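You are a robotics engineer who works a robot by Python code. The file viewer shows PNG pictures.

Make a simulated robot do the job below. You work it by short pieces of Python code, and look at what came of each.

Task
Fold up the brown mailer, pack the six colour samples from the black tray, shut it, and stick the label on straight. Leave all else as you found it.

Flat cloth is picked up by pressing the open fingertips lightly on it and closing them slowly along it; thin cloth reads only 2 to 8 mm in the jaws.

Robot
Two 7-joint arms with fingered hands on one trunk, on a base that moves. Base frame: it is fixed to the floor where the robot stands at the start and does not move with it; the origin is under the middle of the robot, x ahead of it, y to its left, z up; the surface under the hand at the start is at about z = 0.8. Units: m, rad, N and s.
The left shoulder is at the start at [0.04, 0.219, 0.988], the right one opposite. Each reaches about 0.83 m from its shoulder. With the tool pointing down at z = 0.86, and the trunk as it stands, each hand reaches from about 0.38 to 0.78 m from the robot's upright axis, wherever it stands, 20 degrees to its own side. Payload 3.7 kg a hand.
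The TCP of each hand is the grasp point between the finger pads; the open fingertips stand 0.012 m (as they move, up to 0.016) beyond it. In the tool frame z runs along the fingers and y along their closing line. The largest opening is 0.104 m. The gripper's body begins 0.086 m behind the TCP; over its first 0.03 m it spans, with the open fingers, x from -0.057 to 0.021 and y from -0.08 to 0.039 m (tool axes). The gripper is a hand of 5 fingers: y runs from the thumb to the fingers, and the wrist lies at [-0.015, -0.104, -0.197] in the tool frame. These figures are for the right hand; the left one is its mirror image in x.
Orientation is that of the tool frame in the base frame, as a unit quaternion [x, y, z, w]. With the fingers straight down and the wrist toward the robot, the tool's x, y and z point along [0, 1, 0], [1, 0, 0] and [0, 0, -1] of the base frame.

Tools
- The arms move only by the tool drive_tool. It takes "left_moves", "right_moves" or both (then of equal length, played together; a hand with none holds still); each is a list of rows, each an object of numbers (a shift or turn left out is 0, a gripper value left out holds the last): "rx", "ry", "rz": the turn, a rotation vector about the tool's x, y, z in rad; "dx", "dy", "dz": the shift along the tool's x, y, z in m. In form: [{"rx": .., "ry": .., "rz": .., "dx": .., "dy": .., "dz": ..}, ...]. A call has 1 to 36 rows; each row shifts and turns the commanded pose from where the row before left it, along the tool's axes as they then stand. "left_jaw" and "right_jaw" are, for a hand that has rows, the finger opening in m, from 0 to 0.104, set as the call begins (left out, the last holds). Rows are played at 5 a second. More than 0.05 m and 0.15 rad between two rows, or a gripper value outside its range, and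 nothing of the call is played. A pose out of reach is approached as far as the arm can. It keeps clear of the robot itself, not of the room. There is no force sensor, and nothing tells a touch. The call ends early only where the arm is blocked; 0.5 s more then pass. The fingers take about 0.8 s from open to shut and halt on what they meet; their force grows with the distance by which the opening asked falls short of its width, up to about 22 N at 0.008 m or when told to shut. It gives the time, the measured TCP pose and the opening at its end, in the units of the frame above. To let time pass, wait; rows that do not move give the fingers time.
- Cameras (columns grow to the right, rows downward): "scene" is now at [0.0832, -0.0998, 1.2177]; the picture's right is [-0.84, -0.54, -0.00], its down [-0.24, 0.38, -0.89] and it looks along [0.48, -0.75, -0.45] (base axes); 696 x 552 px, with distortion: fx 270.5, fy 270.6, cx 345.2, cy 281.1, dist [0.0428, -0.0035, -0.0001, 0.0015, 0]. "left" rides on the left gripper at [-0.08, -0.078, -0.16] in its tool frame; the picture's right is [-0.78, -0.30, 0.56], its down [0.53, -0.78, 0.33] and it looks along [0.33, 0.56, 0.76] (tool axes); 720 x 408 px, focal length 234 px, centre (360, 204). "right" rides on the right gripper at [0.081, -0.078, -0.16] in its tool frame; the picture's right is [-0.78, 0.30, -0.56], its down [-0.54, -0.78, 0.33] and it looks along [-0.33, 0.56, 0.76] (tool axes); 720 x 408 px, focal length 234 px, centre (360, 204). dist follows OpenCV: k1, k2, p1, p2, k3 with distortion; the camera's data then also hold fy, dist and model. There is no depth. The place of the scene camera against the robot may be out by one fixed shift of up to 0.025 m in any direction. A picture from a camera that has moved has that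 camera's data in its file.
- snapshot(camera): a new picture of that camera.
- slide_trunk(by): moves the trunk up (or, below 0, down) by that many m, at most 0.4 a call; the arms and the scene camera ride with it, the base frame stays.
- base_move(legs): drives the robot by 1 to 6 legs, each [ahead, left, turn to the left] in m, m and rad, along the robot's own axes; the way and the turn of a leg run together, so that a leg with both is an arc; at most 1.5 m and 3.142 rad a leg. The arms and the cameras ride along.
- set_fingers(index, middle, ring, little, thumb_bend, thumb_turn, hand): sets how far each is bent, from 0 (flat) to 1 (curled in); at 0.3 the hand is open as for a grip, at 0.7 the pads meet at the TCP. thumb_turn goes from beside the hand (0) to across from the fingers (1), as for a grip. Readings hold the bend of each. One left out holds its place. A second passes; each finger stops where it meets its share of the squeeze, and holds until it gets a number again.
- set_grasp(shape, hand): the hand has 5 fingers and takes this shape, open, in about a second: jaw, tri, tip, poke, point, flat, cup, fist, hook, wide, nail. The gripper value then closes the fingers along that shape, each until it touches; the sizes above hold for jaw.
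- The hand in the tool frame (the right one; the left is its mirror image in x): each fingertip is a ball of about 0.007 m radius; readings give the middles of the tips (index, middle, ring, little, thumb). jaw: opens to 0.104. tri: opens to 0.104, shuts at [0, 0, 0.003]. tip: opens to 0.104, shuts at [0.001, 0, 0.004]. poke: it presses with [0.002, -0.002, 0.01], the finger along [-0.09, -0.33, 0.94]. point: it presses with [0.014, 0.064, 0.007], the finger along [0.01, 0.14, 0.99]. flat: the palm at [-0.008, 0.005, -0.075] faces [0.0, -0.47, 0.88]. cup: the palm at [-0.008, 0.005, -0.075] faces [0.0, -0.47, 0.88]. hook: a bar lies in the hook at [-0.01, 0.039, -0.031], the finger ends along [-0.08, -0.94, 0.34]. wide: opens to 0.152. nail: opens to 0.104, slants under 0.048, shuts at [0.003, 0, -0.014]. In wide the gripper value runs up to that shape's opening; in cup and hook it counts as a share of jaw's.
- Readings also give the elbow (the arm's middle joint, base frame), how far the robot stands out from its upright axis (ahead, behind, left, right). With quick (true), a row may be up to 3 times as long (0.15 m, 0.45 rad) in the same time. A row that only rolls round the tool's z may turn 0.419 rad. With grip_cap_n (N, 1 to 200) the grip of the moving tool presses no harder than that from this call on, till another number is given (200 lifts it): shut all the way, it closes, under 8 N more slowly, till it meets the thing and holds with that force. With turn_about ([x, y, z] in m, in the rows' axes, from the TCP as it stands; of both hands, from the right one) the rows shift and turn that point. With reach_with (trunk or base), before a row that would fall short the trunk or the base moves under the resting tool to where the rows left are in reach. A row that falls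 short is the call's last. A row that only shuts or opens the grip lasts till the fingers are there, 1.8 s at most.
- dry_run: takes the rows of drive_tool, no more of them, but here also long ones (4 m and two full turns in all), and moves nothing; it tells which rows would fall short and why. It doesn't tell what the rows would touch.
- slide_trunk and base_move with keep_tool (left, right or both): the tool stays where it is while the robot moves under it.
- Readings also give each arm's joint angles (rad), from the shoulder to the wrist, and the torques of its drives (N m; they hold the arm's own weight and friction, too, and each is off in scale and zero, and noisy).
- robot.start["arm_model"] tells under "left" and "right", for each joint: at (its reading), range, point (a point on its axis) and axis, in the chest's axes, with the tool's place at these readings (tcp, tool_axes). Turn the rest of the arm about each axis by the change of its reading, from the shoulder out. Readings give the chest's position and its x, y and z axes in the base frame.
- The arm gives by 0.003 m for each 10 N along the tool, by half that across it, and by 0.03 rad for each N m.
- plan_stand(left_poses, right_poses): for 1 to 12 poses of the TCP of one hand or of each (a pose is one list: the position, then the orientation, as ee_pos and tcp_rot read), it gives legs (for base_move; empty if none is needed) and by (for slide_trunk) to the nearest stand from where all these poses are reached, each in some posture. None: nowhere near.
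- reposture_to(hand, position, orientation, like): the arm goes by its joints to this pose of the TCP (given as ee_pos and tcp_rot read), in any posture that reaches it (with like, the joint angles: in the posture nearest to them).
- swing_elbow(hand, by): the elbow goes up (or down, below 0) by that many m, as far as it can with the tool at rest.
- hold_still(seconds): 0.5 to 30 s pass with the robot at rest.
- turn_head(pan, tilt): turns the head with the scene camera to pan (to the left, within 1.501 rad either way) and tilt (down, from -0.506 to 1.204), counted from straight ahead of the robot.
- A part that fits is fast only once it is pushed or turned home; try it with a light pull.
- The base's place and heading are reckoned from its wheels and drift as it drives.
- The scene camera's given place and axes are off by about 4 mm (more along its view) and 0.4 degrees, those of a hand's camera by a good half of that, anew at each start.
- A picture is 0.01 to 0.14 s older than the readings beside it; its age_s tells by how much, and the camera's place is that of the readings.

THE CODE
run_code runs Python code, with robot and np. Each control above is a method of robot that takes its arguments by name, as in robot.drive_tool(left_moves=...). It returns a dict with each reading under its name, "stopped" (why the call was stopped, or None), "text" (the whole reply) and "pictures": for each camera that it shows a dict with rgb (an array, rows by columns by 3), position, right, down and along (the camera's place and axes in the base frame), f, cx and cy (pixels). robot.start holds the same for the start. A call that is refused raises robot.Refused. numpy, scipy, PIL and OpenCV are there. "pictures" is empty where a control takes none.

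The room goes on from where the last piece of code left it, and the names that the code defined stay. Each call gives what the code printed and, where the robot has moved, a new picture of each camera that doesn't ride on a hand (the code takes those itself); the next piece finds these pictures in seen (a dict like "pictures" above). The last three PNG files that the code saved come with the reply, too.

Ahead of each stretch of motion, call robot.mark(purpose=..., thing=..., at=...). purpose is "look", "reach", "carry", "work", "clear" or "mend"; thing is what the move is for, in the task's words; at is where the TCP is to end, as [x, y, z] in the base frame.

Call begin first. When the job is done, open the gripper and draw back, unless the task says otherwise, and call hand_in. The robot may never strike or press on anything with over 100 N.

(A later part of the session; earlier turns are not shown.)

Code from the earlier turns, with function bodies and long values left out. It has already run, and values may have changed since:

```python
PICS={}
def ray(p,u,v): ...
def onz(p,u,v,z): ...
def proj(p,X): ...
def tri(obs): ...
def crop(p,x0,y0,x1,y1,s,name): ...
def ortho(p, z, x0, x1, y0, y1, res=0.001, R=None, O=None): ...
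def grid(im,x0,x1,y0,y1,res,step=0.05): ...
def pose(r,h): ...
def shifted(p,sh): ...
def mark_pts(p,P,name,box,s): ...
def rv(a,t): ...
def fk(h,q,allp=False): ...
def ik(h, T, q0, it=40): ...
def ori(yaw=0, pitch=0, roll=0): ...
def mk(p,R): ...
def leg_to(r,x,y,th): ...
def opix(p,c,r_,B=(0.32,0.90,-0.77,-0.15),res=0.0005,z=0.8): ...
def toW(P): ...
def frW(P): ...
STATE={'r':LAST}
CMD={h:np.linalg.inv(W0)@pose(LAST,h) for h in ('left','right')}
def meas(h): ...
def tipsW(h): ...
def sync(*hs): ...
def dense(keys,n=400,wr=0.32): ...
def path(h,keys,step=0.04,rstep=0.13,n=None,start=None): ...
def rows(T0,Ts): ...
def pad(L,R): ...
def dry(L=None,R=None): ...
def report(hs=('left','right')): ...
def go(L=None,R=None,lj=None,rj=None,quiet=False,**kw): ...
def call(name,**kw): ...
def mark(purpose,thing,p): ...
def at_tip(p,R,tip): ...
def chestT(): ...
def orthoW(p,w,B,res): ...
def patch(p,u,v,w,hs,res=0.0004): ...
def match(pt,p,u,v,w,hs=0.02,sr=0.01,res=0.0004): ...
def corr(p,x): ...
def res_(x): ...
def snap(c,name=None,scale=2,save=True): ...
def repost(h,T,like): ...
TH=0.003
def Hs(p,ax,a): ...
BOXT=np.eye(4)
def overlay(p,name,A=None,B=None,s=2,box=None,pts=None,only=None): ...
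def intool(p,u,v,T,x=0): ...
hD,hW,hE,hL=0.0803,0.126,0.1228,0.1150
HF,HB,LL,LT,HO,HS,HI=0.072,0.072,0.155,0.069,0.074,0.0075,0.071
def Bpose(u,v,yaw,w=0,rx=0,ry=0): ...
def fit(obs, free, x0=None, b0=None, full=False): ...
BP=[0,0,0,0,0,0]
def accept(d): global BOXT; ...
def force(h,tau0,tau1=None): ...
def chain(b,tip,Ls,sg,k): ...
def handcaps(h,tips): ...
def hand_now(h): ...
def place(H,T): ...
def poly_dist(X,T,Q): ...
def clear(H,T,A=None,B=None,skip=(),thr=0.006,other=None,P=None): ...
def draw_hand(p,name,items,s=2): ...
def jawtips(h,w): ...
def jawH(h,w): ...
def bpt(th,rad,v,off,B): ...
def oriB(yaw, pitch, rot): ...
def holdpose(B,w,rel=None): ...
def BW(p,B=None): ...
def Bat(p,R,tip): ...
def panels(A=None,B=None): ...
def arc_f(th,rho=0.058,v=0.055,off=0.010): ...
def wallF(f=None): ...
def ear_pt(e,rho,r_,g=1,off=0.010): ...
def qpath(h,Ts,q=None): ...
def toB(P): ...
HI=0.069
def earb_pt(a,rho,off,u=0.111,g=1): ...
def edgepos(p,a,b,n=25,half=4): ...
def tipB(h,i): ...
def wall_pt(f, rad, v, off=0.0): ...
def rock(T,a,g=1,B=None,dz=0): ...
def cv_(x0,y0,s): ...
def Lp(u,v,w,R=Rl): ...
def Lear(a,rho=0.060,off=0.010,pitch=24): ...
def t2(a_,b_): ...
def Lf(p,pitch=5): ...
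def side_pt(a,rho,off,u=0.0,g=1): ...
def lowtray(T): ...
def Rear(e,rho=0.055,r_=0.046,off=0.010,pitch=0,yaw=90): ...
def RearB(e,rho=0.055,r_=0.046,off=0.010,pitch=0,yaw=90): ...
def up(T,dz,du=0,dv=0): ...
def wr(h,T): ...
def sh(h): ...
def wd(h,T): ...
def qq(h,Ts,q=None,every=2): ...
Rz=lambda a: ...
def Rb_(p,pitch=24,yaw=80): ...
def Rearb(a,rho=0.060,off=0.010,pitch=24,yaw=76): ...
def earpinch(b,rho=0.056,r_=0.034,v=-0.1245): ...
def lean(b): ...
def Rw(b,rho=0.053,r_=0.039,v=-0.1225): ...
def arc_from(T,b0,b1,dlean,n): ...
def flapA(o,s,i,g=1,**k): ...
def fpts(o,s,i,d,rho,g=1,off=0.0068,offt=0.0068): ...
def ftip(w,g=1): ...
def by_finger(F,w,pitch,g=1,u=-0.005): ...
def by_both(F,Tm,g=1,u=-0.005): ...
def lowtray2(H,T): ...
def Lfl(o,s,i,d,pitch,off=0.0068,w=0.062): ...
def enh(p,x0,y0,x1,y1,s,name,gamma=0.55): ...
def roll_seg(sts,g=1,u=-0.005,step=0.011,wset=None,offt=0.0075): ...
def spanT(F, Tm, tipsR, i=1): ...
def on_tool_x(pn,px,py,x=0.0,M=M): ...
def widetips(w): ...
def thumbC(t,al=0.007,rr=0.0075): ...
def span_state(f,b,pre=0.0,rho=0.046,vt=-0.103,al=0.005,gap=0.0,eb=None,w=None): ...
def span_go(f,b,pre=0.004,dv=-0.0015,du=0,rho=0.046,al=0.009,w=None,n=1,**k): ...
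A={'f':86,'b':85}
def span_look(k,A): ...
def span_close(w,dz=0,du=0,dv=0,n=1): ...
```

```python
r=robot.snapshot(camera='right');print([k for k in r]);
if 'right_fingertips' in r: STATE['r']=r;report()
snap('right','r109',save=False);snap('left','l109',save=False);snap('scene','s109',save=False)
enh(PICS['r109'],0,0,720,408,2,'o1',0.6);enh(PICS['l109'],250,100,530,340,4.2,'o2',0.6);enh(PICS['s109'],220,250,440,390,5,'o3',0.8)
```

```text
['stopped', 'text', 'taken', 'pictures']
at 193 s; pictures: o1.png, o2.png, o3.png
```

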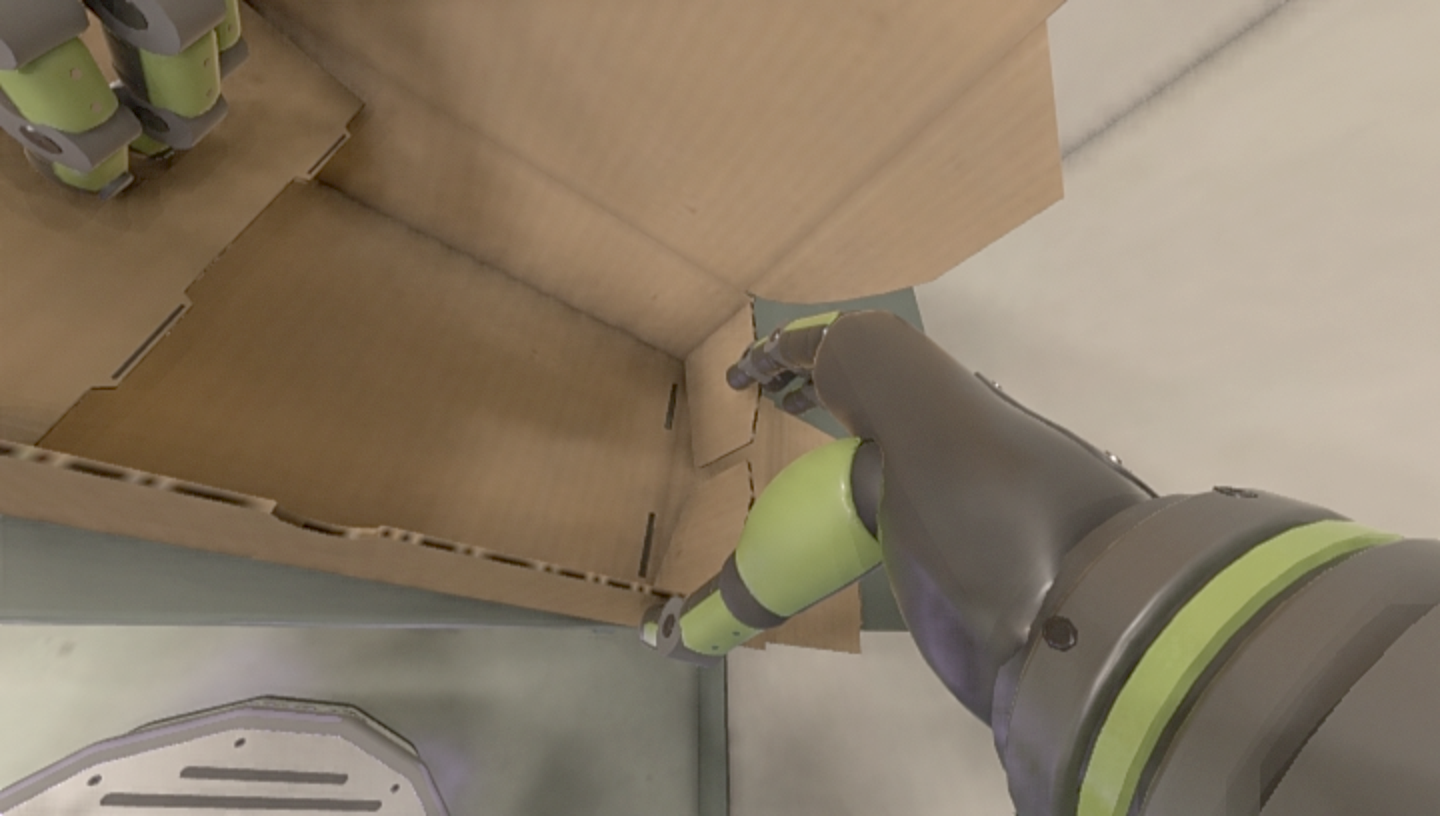

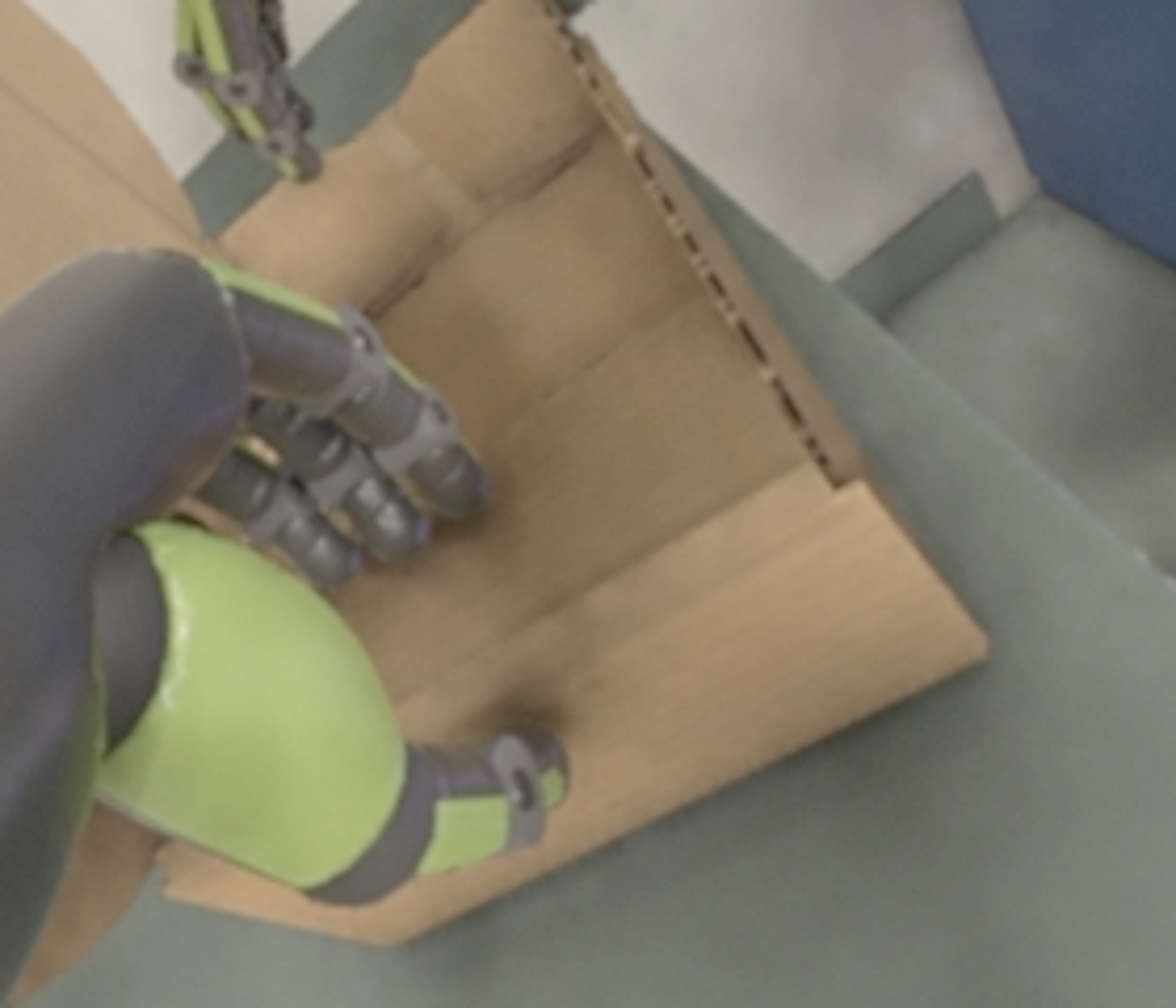

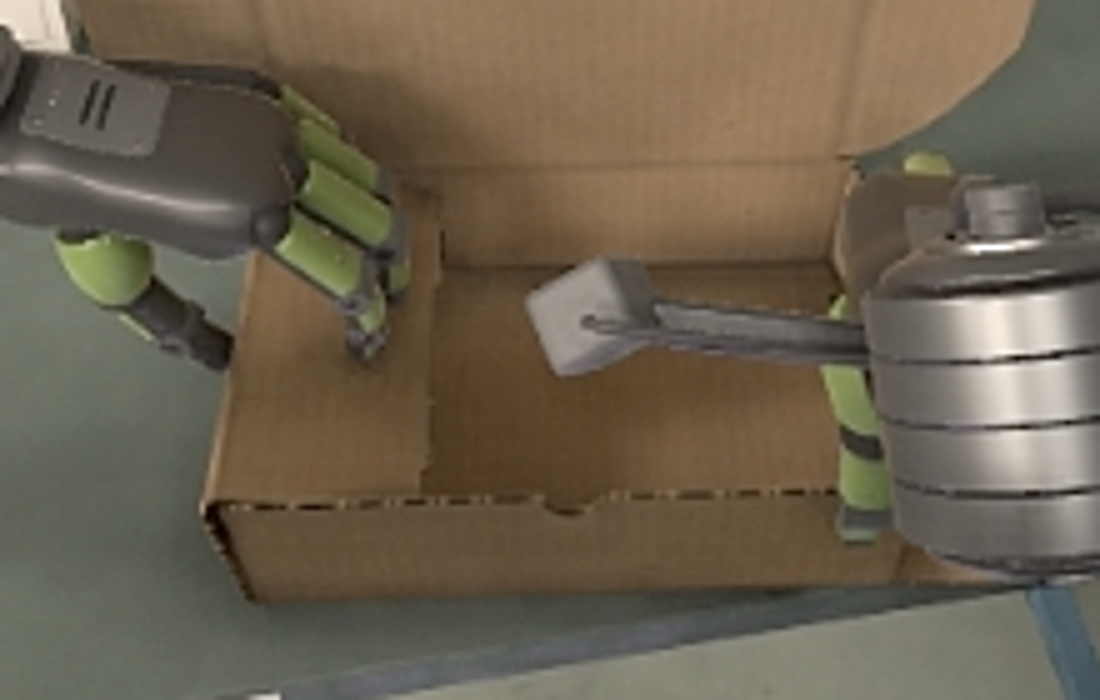

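```python
cl=cv_(250,100,4.2);cs=cv_(220,250,5)
v3_=hW+HO+HS+HI
obs=[('r109','base',(0.0585,-0.1203,TH),675,384),('r109','base',(0.0265,-0.1203,TH),668,429),('r109','base',(-0.0265,-0.1203,TH),652,513),('r109','base',(-0.0585,-0.1203,TH),643,576),
('r109','f',((-hD-HF,-hE),(-hD-HF,hE)),0,447),('r109','f',((-hD-HF,-hE),(-hD-HF,hE)),620,584),
('r109','f',((-hD,-hE,0),(-hD,hE,0)),0,514),('r109','f',((-hD,-hE,0),(-hD,hE,0)),560,618),
('r109','lid',(hD+HB,-hL),749,294),('r109','iR',(-0.0737,-(hW+HO+HS+HI),TH),859,653),('r109','wR',(hD+HB+0.126,-(hL+0.064),TH),1063,197),
('r109','iL',(0.0737,v3_,0),364,105),
('l109','oL',(-hD,hW,0),*cl(988,652)),('l109','oL',(hD,hW,0),*cl(392,946)),('l109','oL',(-hD,hW+HO,0),*cl(864,483)),('l109','oL',(hD,hW+HO,0),*cl(162,888)),
('l109','iL',((-0.077,hW+HO+HS,0),(0.077,hW+HO+HS,0)),*cl(600,585)),
('l109','iL',((-0.077,v3_,0),(0.077,v3_,0)),*cl(700,299)),
]
d=fit(obs,['u','v','yaw','f','b','oL','sL','iL'],{'f':92,'b':91})
print([np.round(tipB('left',i)*1e3,1) for i in range(5)])
for st in [(88,40,96,0.044,0.052),(89,50,80,.044,.05),(89,60,75,.044,.05),(90,70,70,.042,.048),(90,80,80,.038,.045),(90,90,90,.034,.043)]:
    F,Tm=fpts(*st,offt=0.0075);T,w,p=by_both(F,Tm);print(st,F.round(4),Tm.round(4),round(w,4),round(p,1))
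```

```text
{'u': -0.0232, 'v': 0.0029, 'yaw': -6.0999, 'f': 93.7292, 'b': 92.0088, 'oL': 89.0691, 'sL': 65.8231, 'iL': 42.4828} res [ 1.7 -0.4  1.6 -0.6  2.4  1.   1.7  1.   0.5 -0.5  3.5  1.  -2.1 -2.4
  2.   0.2  3.5 -0.8  1.2 -0.2  2.   2.   0.6  2.7 -0.9  1.5 -0.6  2.3
 -2.5  0.7]
[array([-11.2,  76.8,  75.4]), array([ 6.6, 76.1, 76.7]), array([21.7, 76.4, 80.4]), array([37.8, 78.2, 91.8]), array([ -4.7, 134.3,  63.7])]
(88, 40, 96, 0.044, 0.052) [0.     0.088  0.0582] [0.     0.1383 0.0546] 0.0351 5.3
(89, 50, 80, 0.044, 0.05) [0.     0.0837 0.0606] [0.     0.1374 0.0528] 0.0389 9.4
(89, 60, 75, 0.044, 0.05) [0.     0.0849 0.0562] [0.     0.1374 0.0528] 0.0372 4.9
(90, 70, 70, 0.042, 0.048) [0.     0.0871 0.0527] [0.     0.1365 0.051 ] 0.0341 3.2
(90, 80, 80, 0.038, 0.045) [0.     0.0993 0.0454] [0.     0.1365 0.048 ] 0.0221 -2.4
(90, 90, 90, 0.034, 0.043) [0.     0.1117 0.043 ] [0.     0.1365 0.046 ] 0.0099 -4.6
at 193 s; pictures: none, as the robot has not moved
```

```python
accept({'f':93,'b':91.5,'yaw':-6.3})
BP_R=list(BP)
d=fit([o for o in obs if o[0]=='l109'],['u','v','oL','sL','iL'],{'sL':60,'iL':45});accept(d)
print([np.round(tipB('left',i)*1e3,1) for i in range(5)])
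Tend=by_both(*fpts(90,90,90,.034,.043,offt=0.0075))[0]
mark('work','left inner wall of the mailer (roll it in)',Tend[:3,3])
roll_seg([(89,65,68,.043,.05)],g=1)
snap('left','l110',save=False);snap('right','r110',save=False);snap('scene','s110',save=False)
enh(PICS['r110'],0,0,720,408,2,'o1',0.6);enh(PICS['l110'],250,100,530,340,4.2,'o2',0.6);enh(PICS['s110'],220,250,440,390,5,'o3',0.8)
```

```text
{'u': -0.0243, 'v': 0.0004, 'oL': 88.0373, 'sL': 104.8498, 'iL': 1.3069} res [ 1.  -0.5  0.6 -0.2 -1.   0.2 -0.2  0.4 -0.  -0. ]
[array([-12.8,  82.6,  75.4]), array([ 5. , 81.9, 76.7]), array([20.1, 82.2, 80.4]), array([36.2, 84. , 91.8]), array([ -6.2, 140.2,  63.7])]
opening 0.0377 0.0377 pitch 6.4 2 rows
left pos [-0.0171  0.1107  0.0581] err mm [-0.  -0.4  0.8] rot 0.005 w 0.0364 q [ 0.92  0.87 -0.98  1.91  1.67 -1.16 -0.7 ] elb [-0.15  0.47  0.2 ]
   tips [[-26.1, 86.0, 56.9], [-9.2, 84.1, 57.0], [7.4, 85.8, 60.4], [24.1, 83.9, 72.4], [-14.4, 136.6, 52.1]]
[array([-11.2,  84.9,  58.4]), array([ 5.8, 84.9, 58.5]), array([22.1, 88.4, 61.9]), array([38.9, 88.3, 73.9]), array([ -5.1, 136.5,  53.6])]
at 194 s; pictures: scene, o1.png, o2.png, o3.png
```

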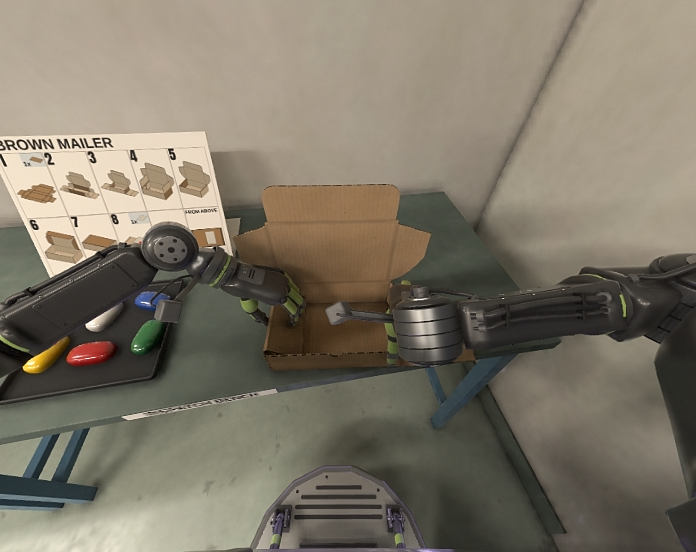

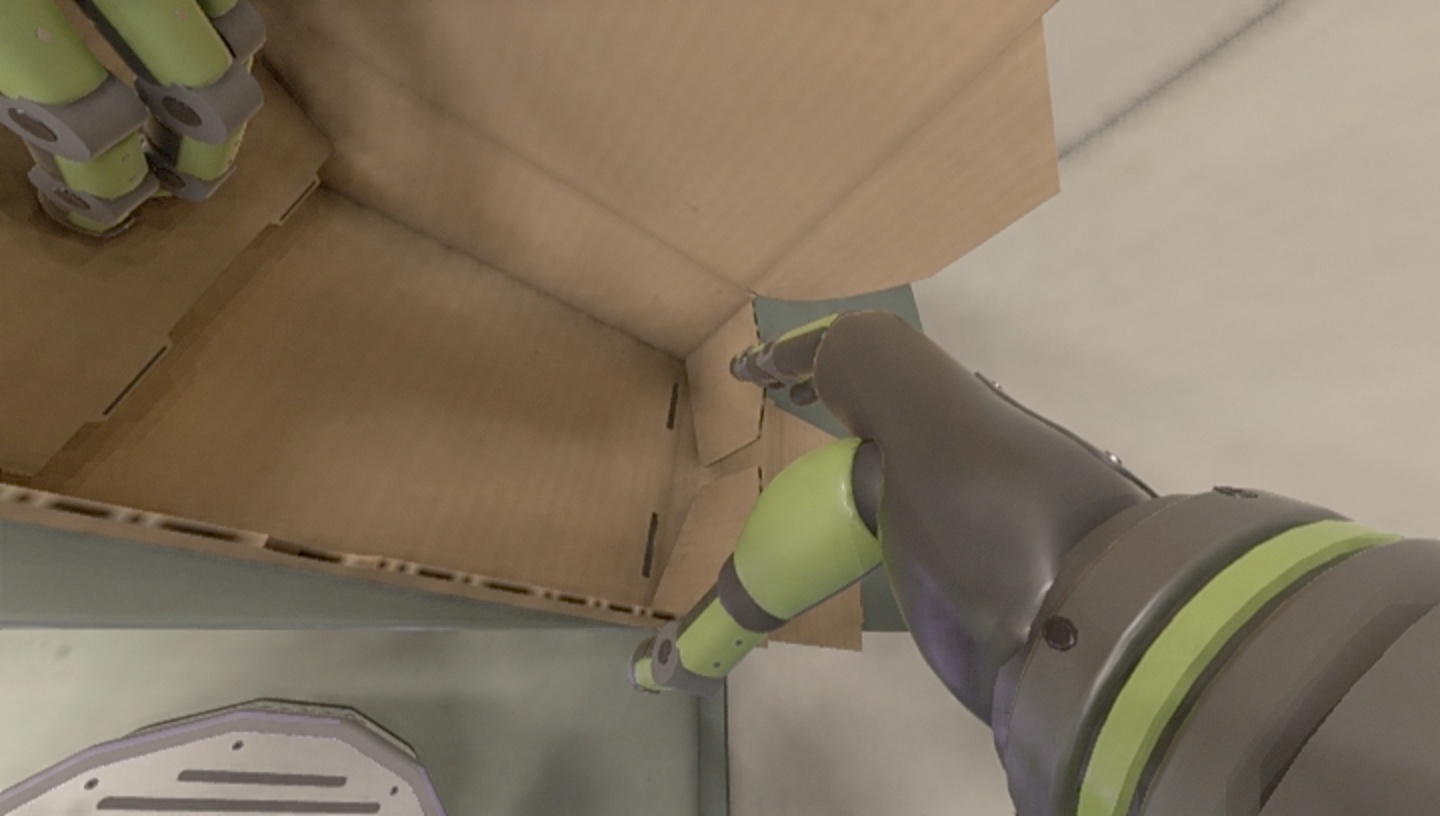

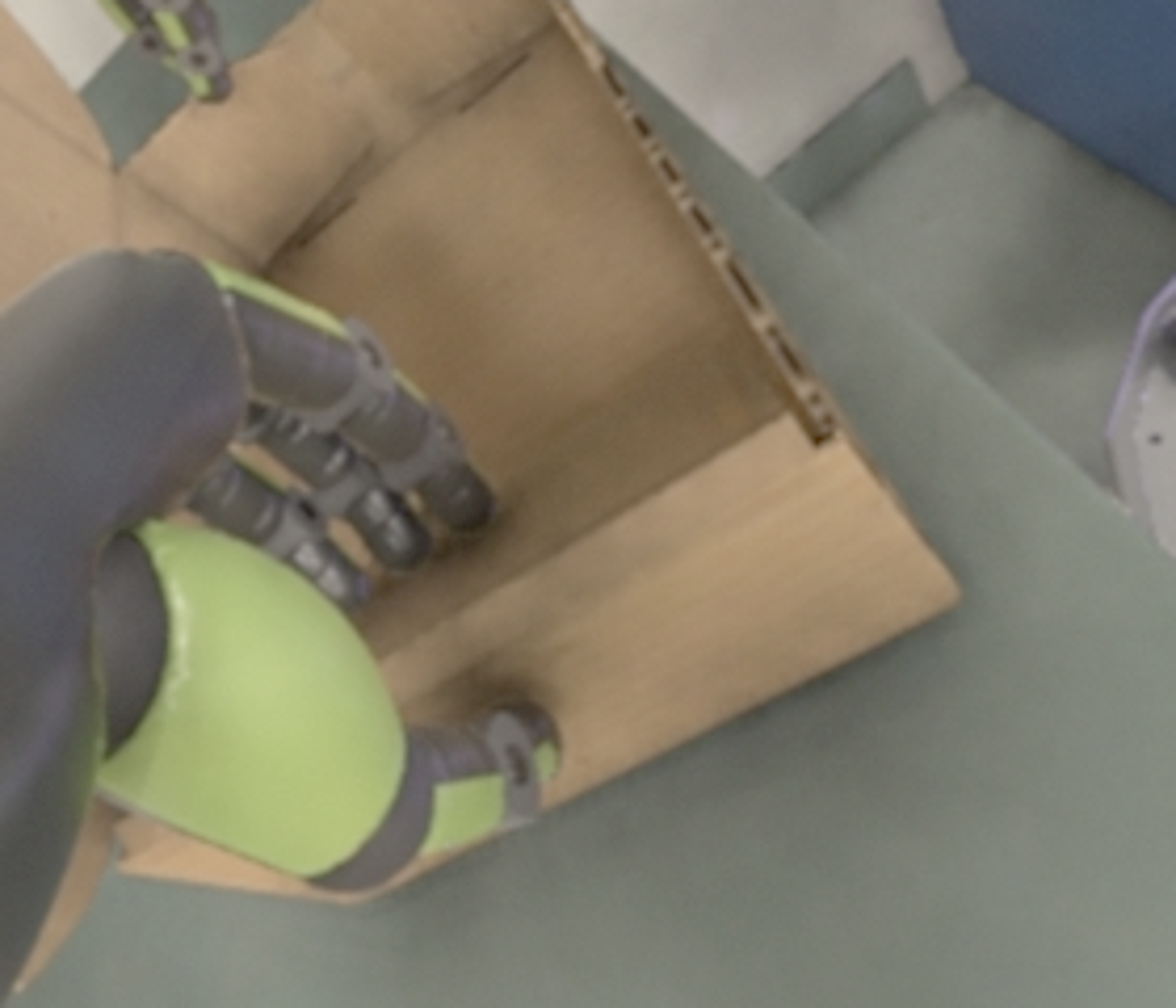

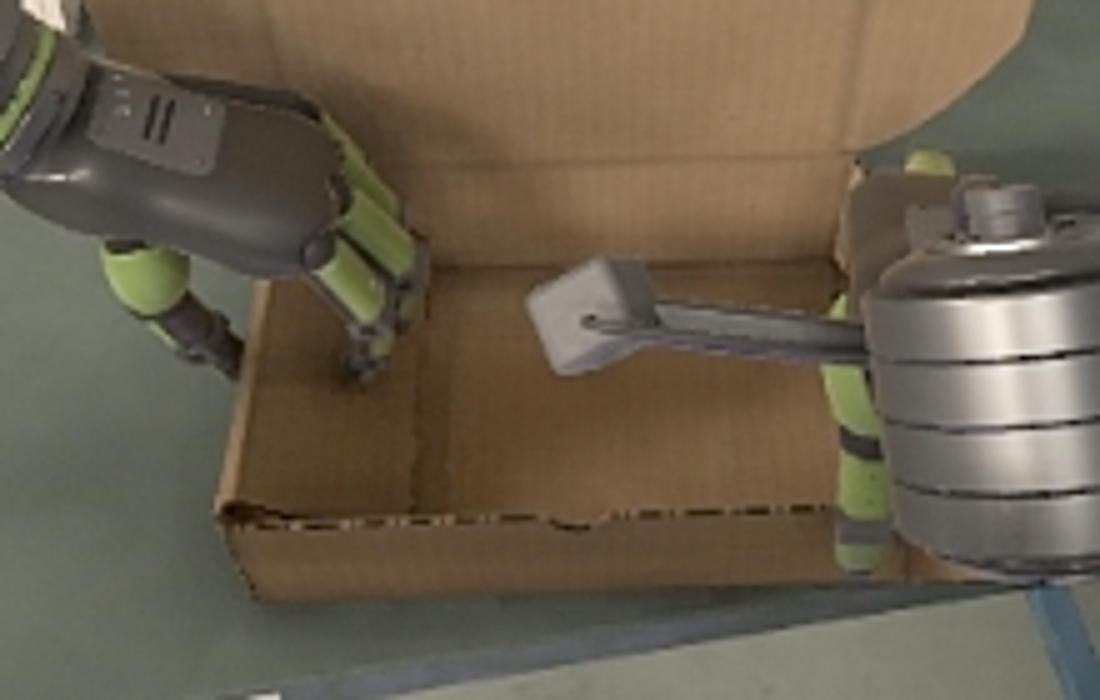

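```python
roll_seg([(89.5,78,76,.040,.047)],g=1,step=0.008)
roll_seg([(89.5,86,84,.037,.045)],g=1,step=0.008)
def look3(k,lb=(250,100,530,340)):
    snap('left','l%d'%k,save=False);snap('right','r%d'%k,save=False);snap('scene','s%d'%k,save=False)
    enh(PICS['r%d'%k],0,0,720,408,2,'o1',0.6);enh(PICS['l%d'%k],*lb,4.2,'o2',0.6);enh(PICS['s%d'%k],220,250,440,390,5,'o3',0.8)
look3(111)
```

```text
opening 0.0263 0.0263 pitch -3.3 2 rows
left pos [-0.0176  0.1151  0.049 ] err mm [-1.  -0.6 -1.2] rot 0.005 w 0.0238 q [ 1.    0.81 -1.06  1.92  1.54 -1.26 -0.58] elb [-0.14  0.46  0.2 ]
   tips [[-24.3, 101.2, 44.7], [-8.8, 98.7, 46.1], [6.5, 96.9, 49.5], [21.7, 90.9, 60.5], [-17.3, 125.4, 49.1]]
[array([-11.1, 100.2,  46.2]), array([ 4.6, 99.4, 47.6]), array([20.1, 99.3, 51. ]), array([35.9, 95. , 62. ]), array([ -6.8, 125. ,  50.6])]
opening 0.0164 0.0164 pitch -7.6 1 rows
left pos [-0.0159  0.1178  0.0487] err mm [ 0.2 -2.8  1.5] rot 0.012 w 0.0162 q [ 1.03  0.79 -1.08  1.93  1.5  -1.31 -0.53] elb [-0.13  0.45  0.21]
   tips [[-24.0, 106.7, 43.4], [-5.9, 104.1, 44.2], [10.8, 98.6, 46.8], [24.7, 96.6, 58.8], [-15.5, 125.6, 48.7]]
[array([-11.3, 105.7,  44.9]), array([  6.9, 105.1,  45.7]), array([ 24.1, 101.5,  48.3]), array([ 38.2, 101.1,  60.3]), array([ -5. , 125.4,  50.2])]
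at 197 s; pictures: scene, o1.png, o2.png, o3.png
```

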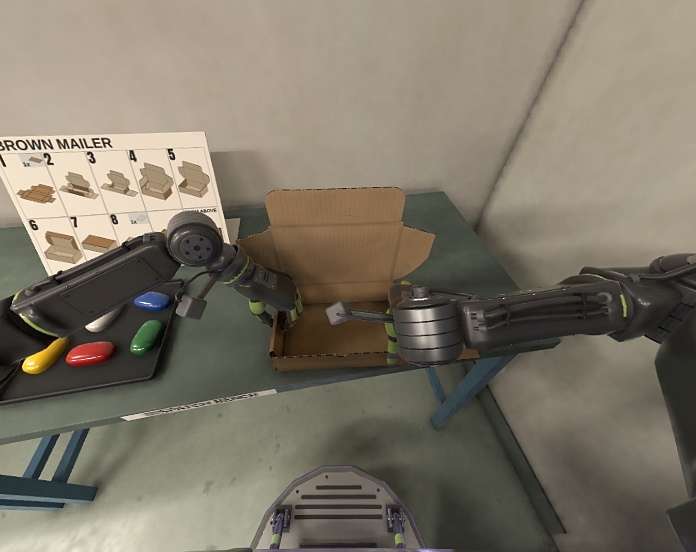

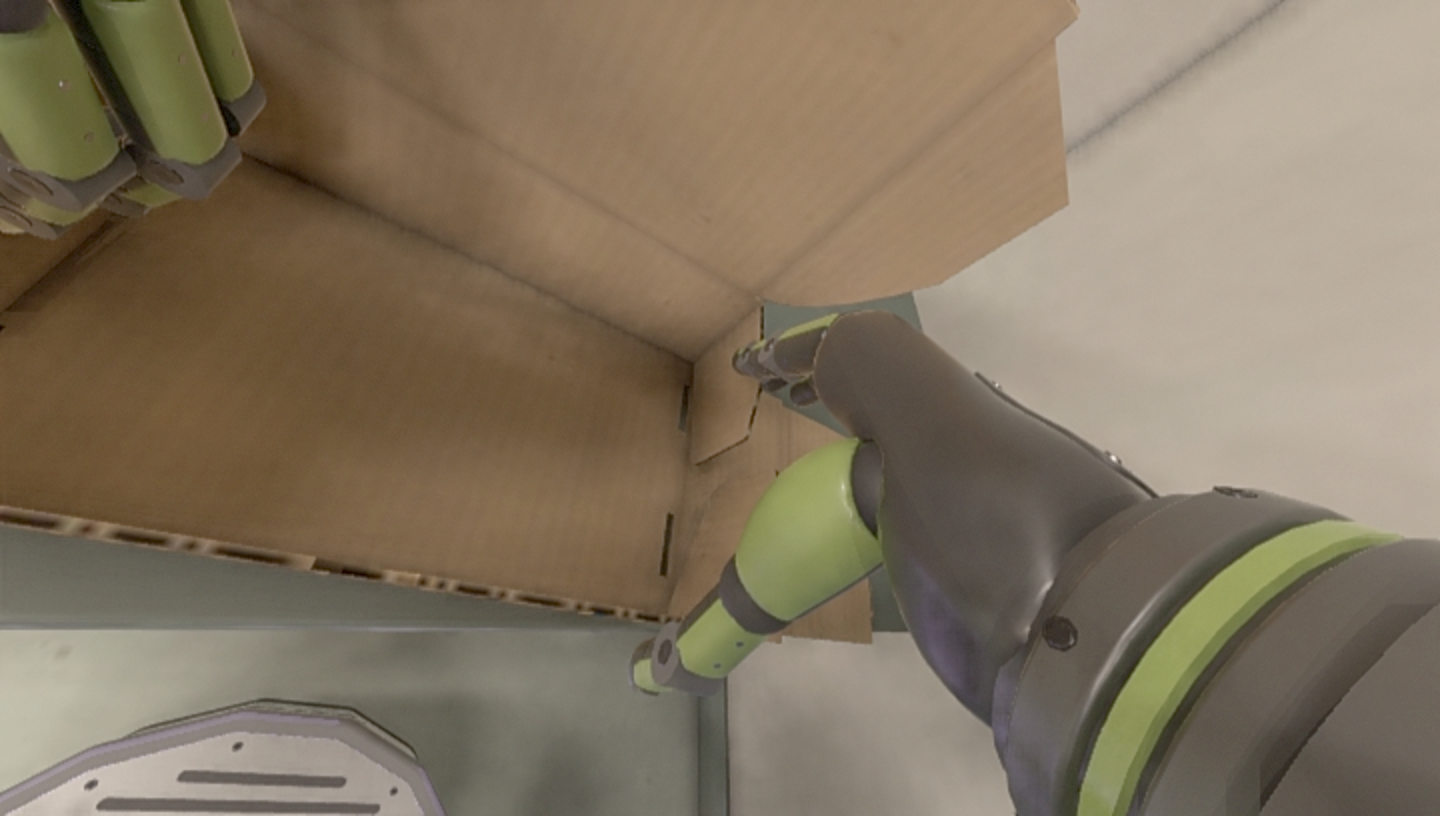

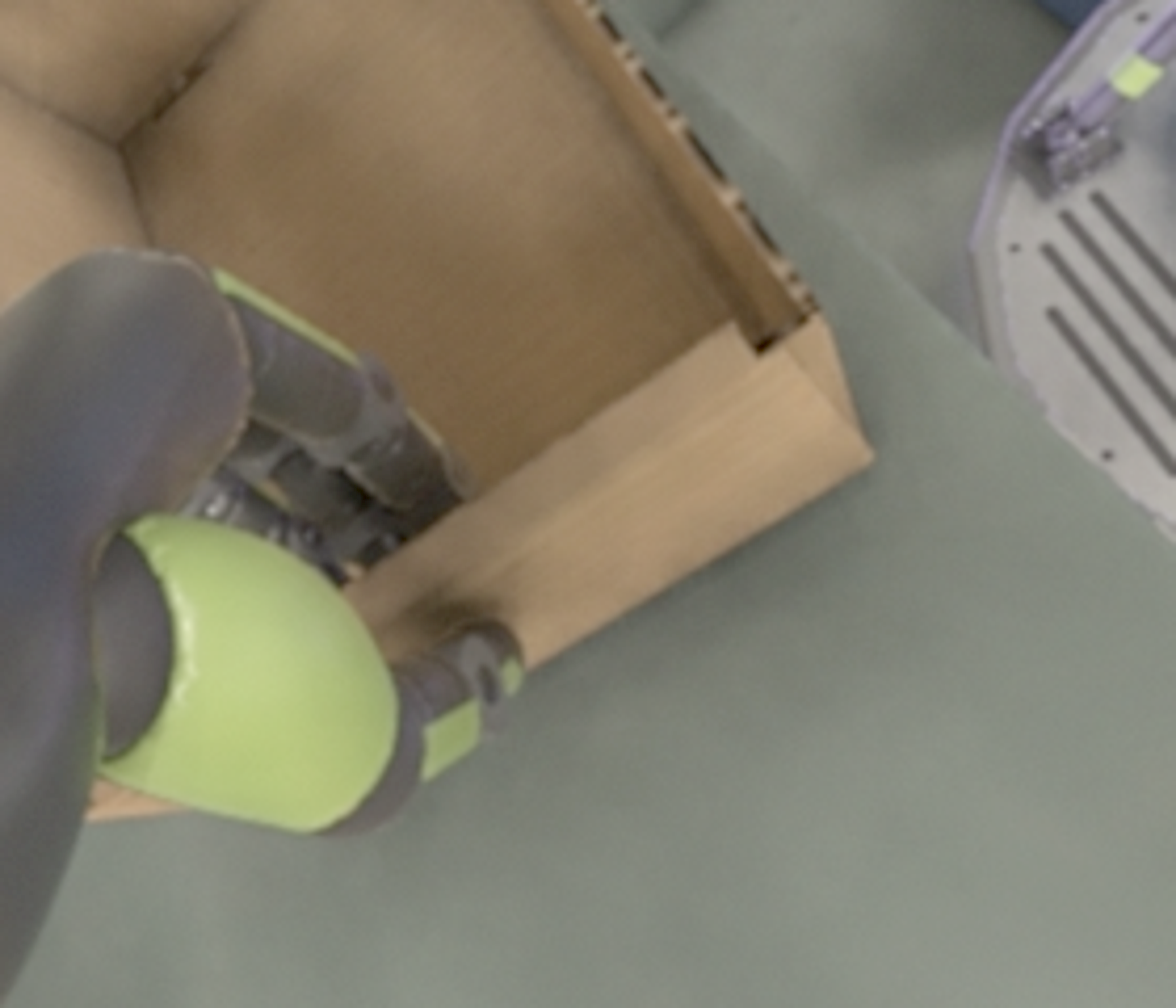

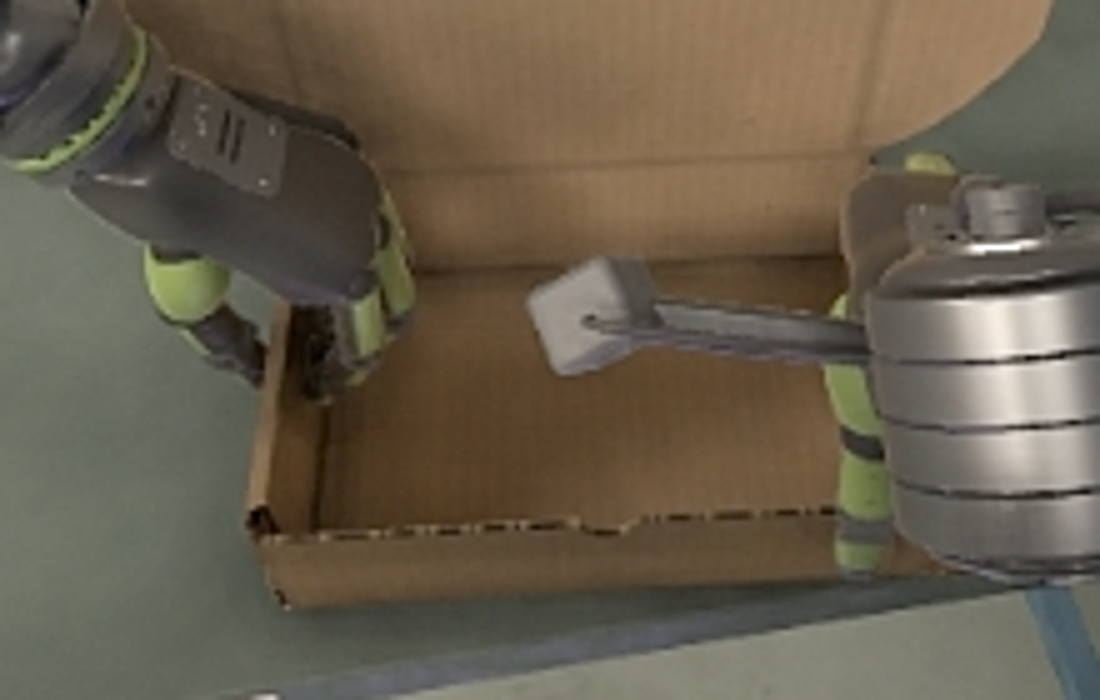

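```python
enh(PICS['r111'],0,40,150,190,6,'o1',0.45)
enh(PICS['s111'],255,295,335,380,11,'o2',0.5)
cl=cv_(250,100,4.2)
obs=[('r111','base',(0.0585,-0.1203,TH),685,385),('r111','base',(0.0265,-0.1203,TH),682,430),('r111','base',(-0.0265,-0.1203,TH),670,513),('r111','base',(-0.0585,-0.1203,TH),663,576),
('r111','f',((-hD-HF,-hE),(-hD-HF,hE)),0,513),('r111','f',((-hD-HF,-hE),(-hD-HF,hE)),620,613),
('r111','base',((hD,-hE,TH),(hD,hE,TH)),250,157),('r111','base',((hD,-hE,TH),(hD,hE,TH)),690,360),
('r111','lid',(hD+HB,-hL),758,298),('r111','iR',(-0.0737,-(hW+HO+HS+HI),TH),872,643),('r111','wR',(hD+HB+0.126,-(hL+0.064),TH),1068,204)]
dR=fit(obs,['u','v','yaw','f','b'])
obsL=[('l111','oL',(-hD,hW,0),*cl(872,457)),('l111','oL',(-hD,hW+HO,0),*cl(783,347)),('l111','oL',((-hD,hW,0),(hD,hW,0)),*cl(530,668)),('l111','f',(-hD-HF,hE,0),*cl(822,313)),('l111','base',(hD,-hE,TH),*cl(122,147)),('l111','oL',(hD,hW+HO,0),*cl(86,818))]
dL=fit(obsL,['u','v','yaw','f','oL'])
overlay(PICS['l111'],'o3',{**{k:dL[k] for k in ('f','oL')},'sL':90,'iL':90},Bpose(dL['u'],dL['v'],dL['yaw'],-0.0015),s=2,only=['base','oL','f','sL','iL'])
```

```text
{'u': -0.0253, 'v': -0.0084, 'yaw': -4.7737, 'f': 86.1906, 'b': 92.3435} res [ 1.2  0.3 -0.  -0.1  0.7  1.3  0.5  0.6  0.7 -0.7 -1.4 -1.  -2.6 -1.7
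 -0.4  0.4  1.   0.1]
{'u': -0.0242, 'v': -0.0105, 'yaw': -5.4505, 'f': 86.5706, 'oL': 91.4588} res [ 1.9  1.8  0.4  0.9  0.7 -1.2 -2.  -1.3  0.3 -0.8 -1.2]
at 197 s; pictures: o1.png, o2.png, o3.png
```

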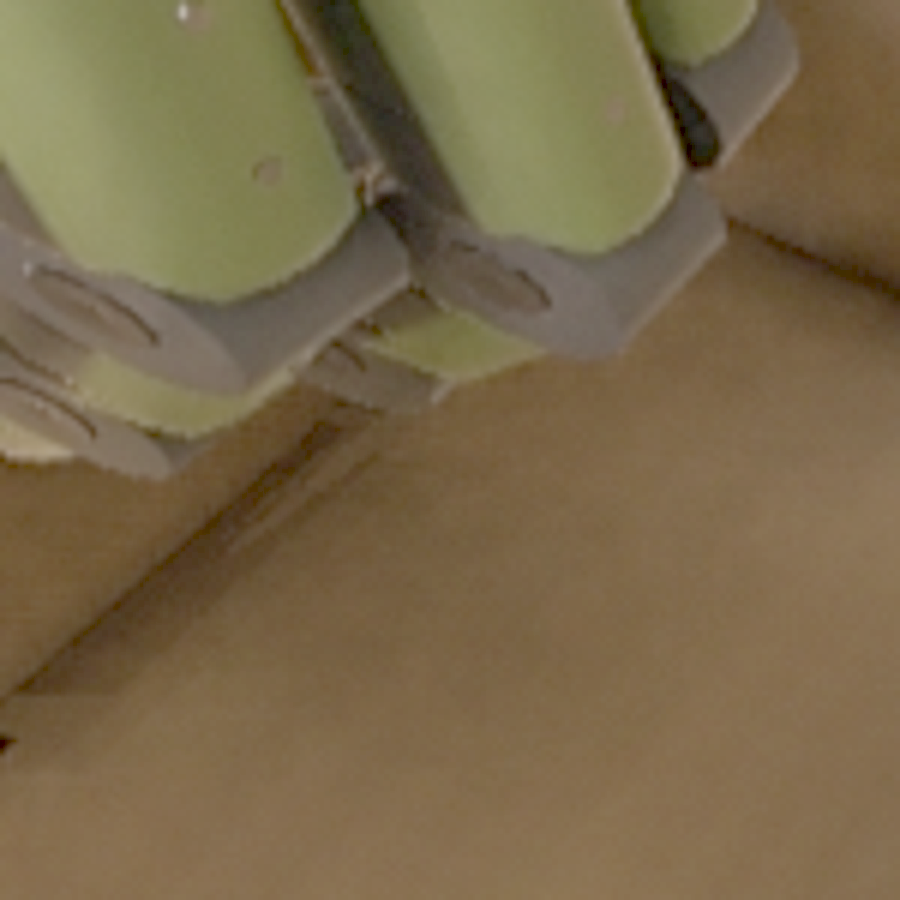

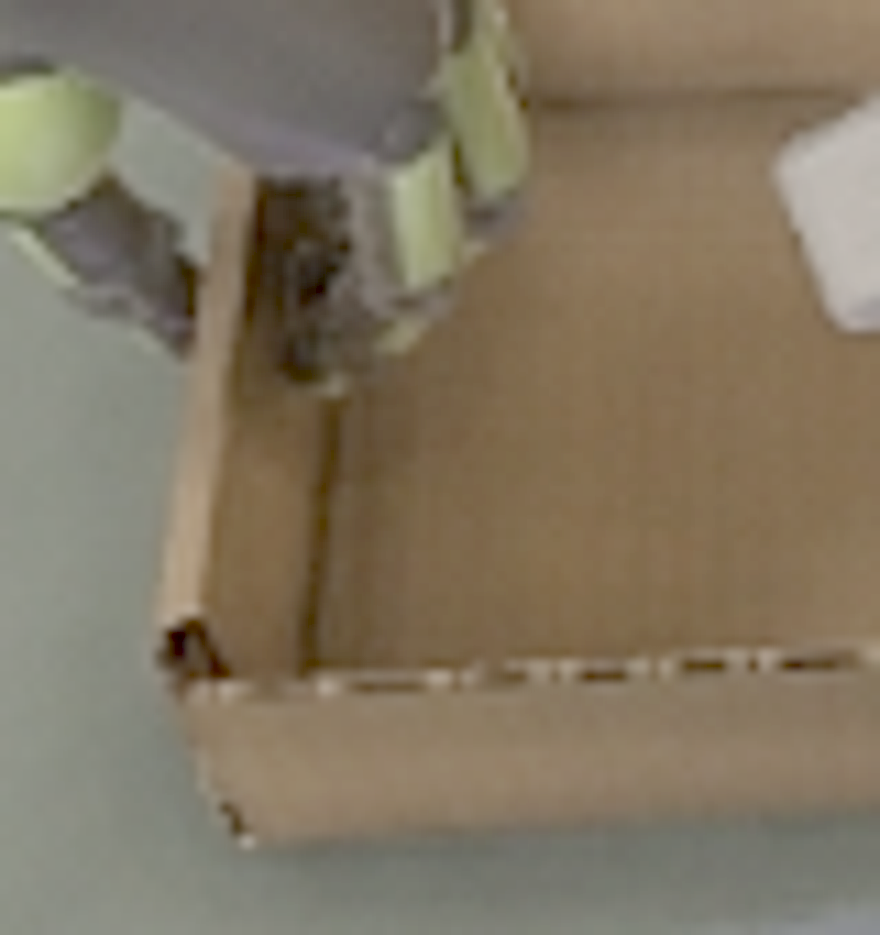

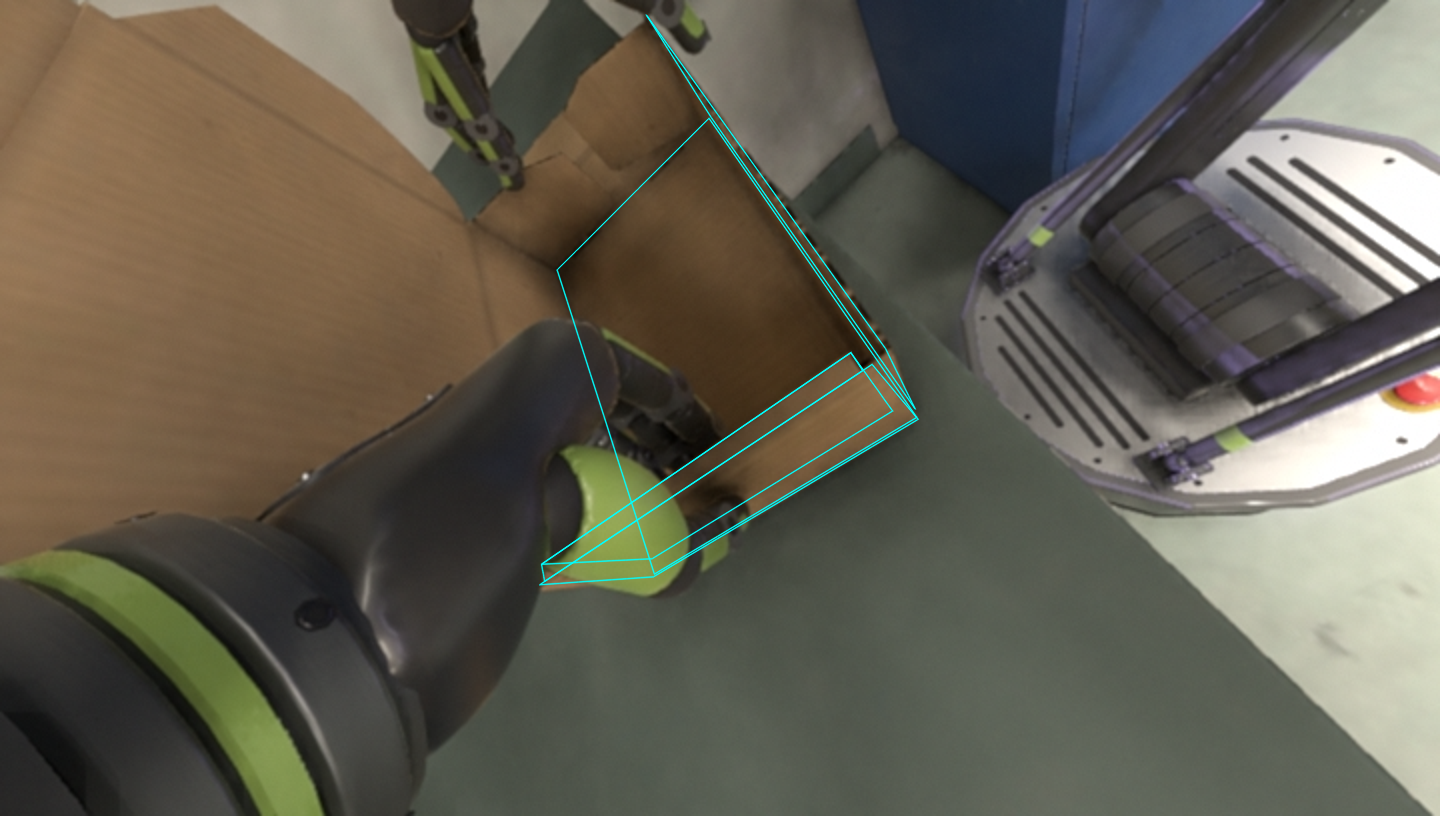

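```python
print(STATE['r']['text'][:300]);print([k for k in STATE['r']])
accept({'u':-0.0243,'v':-0.010,'yaw':-5.1,'f':86.3,'b':92,'oL':91,'sL':90,'iL':90})
print([np.round(tipB('left',i)*1e3,1) for i in range(5)])
def onB(pn,px,py,ax,val):
    o,dd=ray(PICS[pn],*(np.array([px,py])/2-0.25));o2=toW(o);d2=toW(o+dd)-o2;Mi=np.linalg.inv(BOXT);o3=(Mi@np.r_[o2,1])[:3];d3=Mi[:3,:3]@d2;return o3+d3*(val-o3[ax])/d3[ax]
c=cv_(0,40,6)
for p in ((10,690),(330,420),(5,742),(230,555),(380,458)):print(p,onB('r111',*c(*p),1,0.119).round(4),onB('r111',*c(*p),2,0.003).round(4))
overlay(PICS['r111'],'o1',None,s=6,box=(0,40,150,190),only=['base','iL'],pts=(BOXT@np.array([[u,0.1203,0.003,1] for u in (-0.0585,-0.0265,0.0265,0.0585)]).T).T[:,:3])
enh(PICS['r106'],0,20,220,240,4.5,'o2',0.5)
```

```text
clock: 196.6
left_ee_pos: [0.393, -0.4438, 0.8507]
left_tcp_rot: [0.982, -0.176, 0.014, -0.06]
left_gripper_width: 0.0162
left_shape: jaw
left_bend: [0.66, 0.66, 0.64, 0.66, 0.65, 1.0]
left_fingertips: [[-0.0068, 0.0125, 0.0037], [0.0114, 0.013, 0.003], [0.0286, 0.0163, 0.0001], [0.0428, 0.0153, -0.
['stopped', 'text', 'clock', 'left_ee_pos', 'left_tcp_rot', 'left_gripper_width', 'left_shape', 'left_bend', 'left_fingertips', 'left_joint angles', 'left_joint torques', 'left_elbow', 'right_ee_pos', 'right_tcp_rot', 'right_gripper_width', 'right_shape', 'right_bend', 'right_fingertips', 'right_joint angles', 'right_joint torques', 'right_elbow', "left joints allow a turn about the tool's z of", 'trunk travel left (down, up)', 'robot x, y, heading', 'stands out', 'chest position', 'chest axes', 'head pan, tilt', 'pictures']
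[array([-10. , 116.2,  44.9]), array([  8.2, 115.3,  45.7]), array([ 25.3, 111.3,  48.3]), array([ 39.4, 110.6,  60.3]), array([ -3.3, 135.8,  50.2])]
(10, 690) [-0.023   0.119   0.0072] [-0.0214  0.1214  0.003 ]
(330, 420) [0.0201 0.119  0.0065] [0.0221 0.121  0.003 ]
(5, 742) [-0.0266  0.119   0.0023] [-0.0269  0.1186  0.003 ]
(230, 555) [0.0021 0.119  0.0009] [0.0011 0.1179 0.003 ]
(380, 458) [ 0.0235  0.119  -0.0037] [0.0196 0.1154 0.003 ]
at 197 s; pictures: o1.png, o2.png
```

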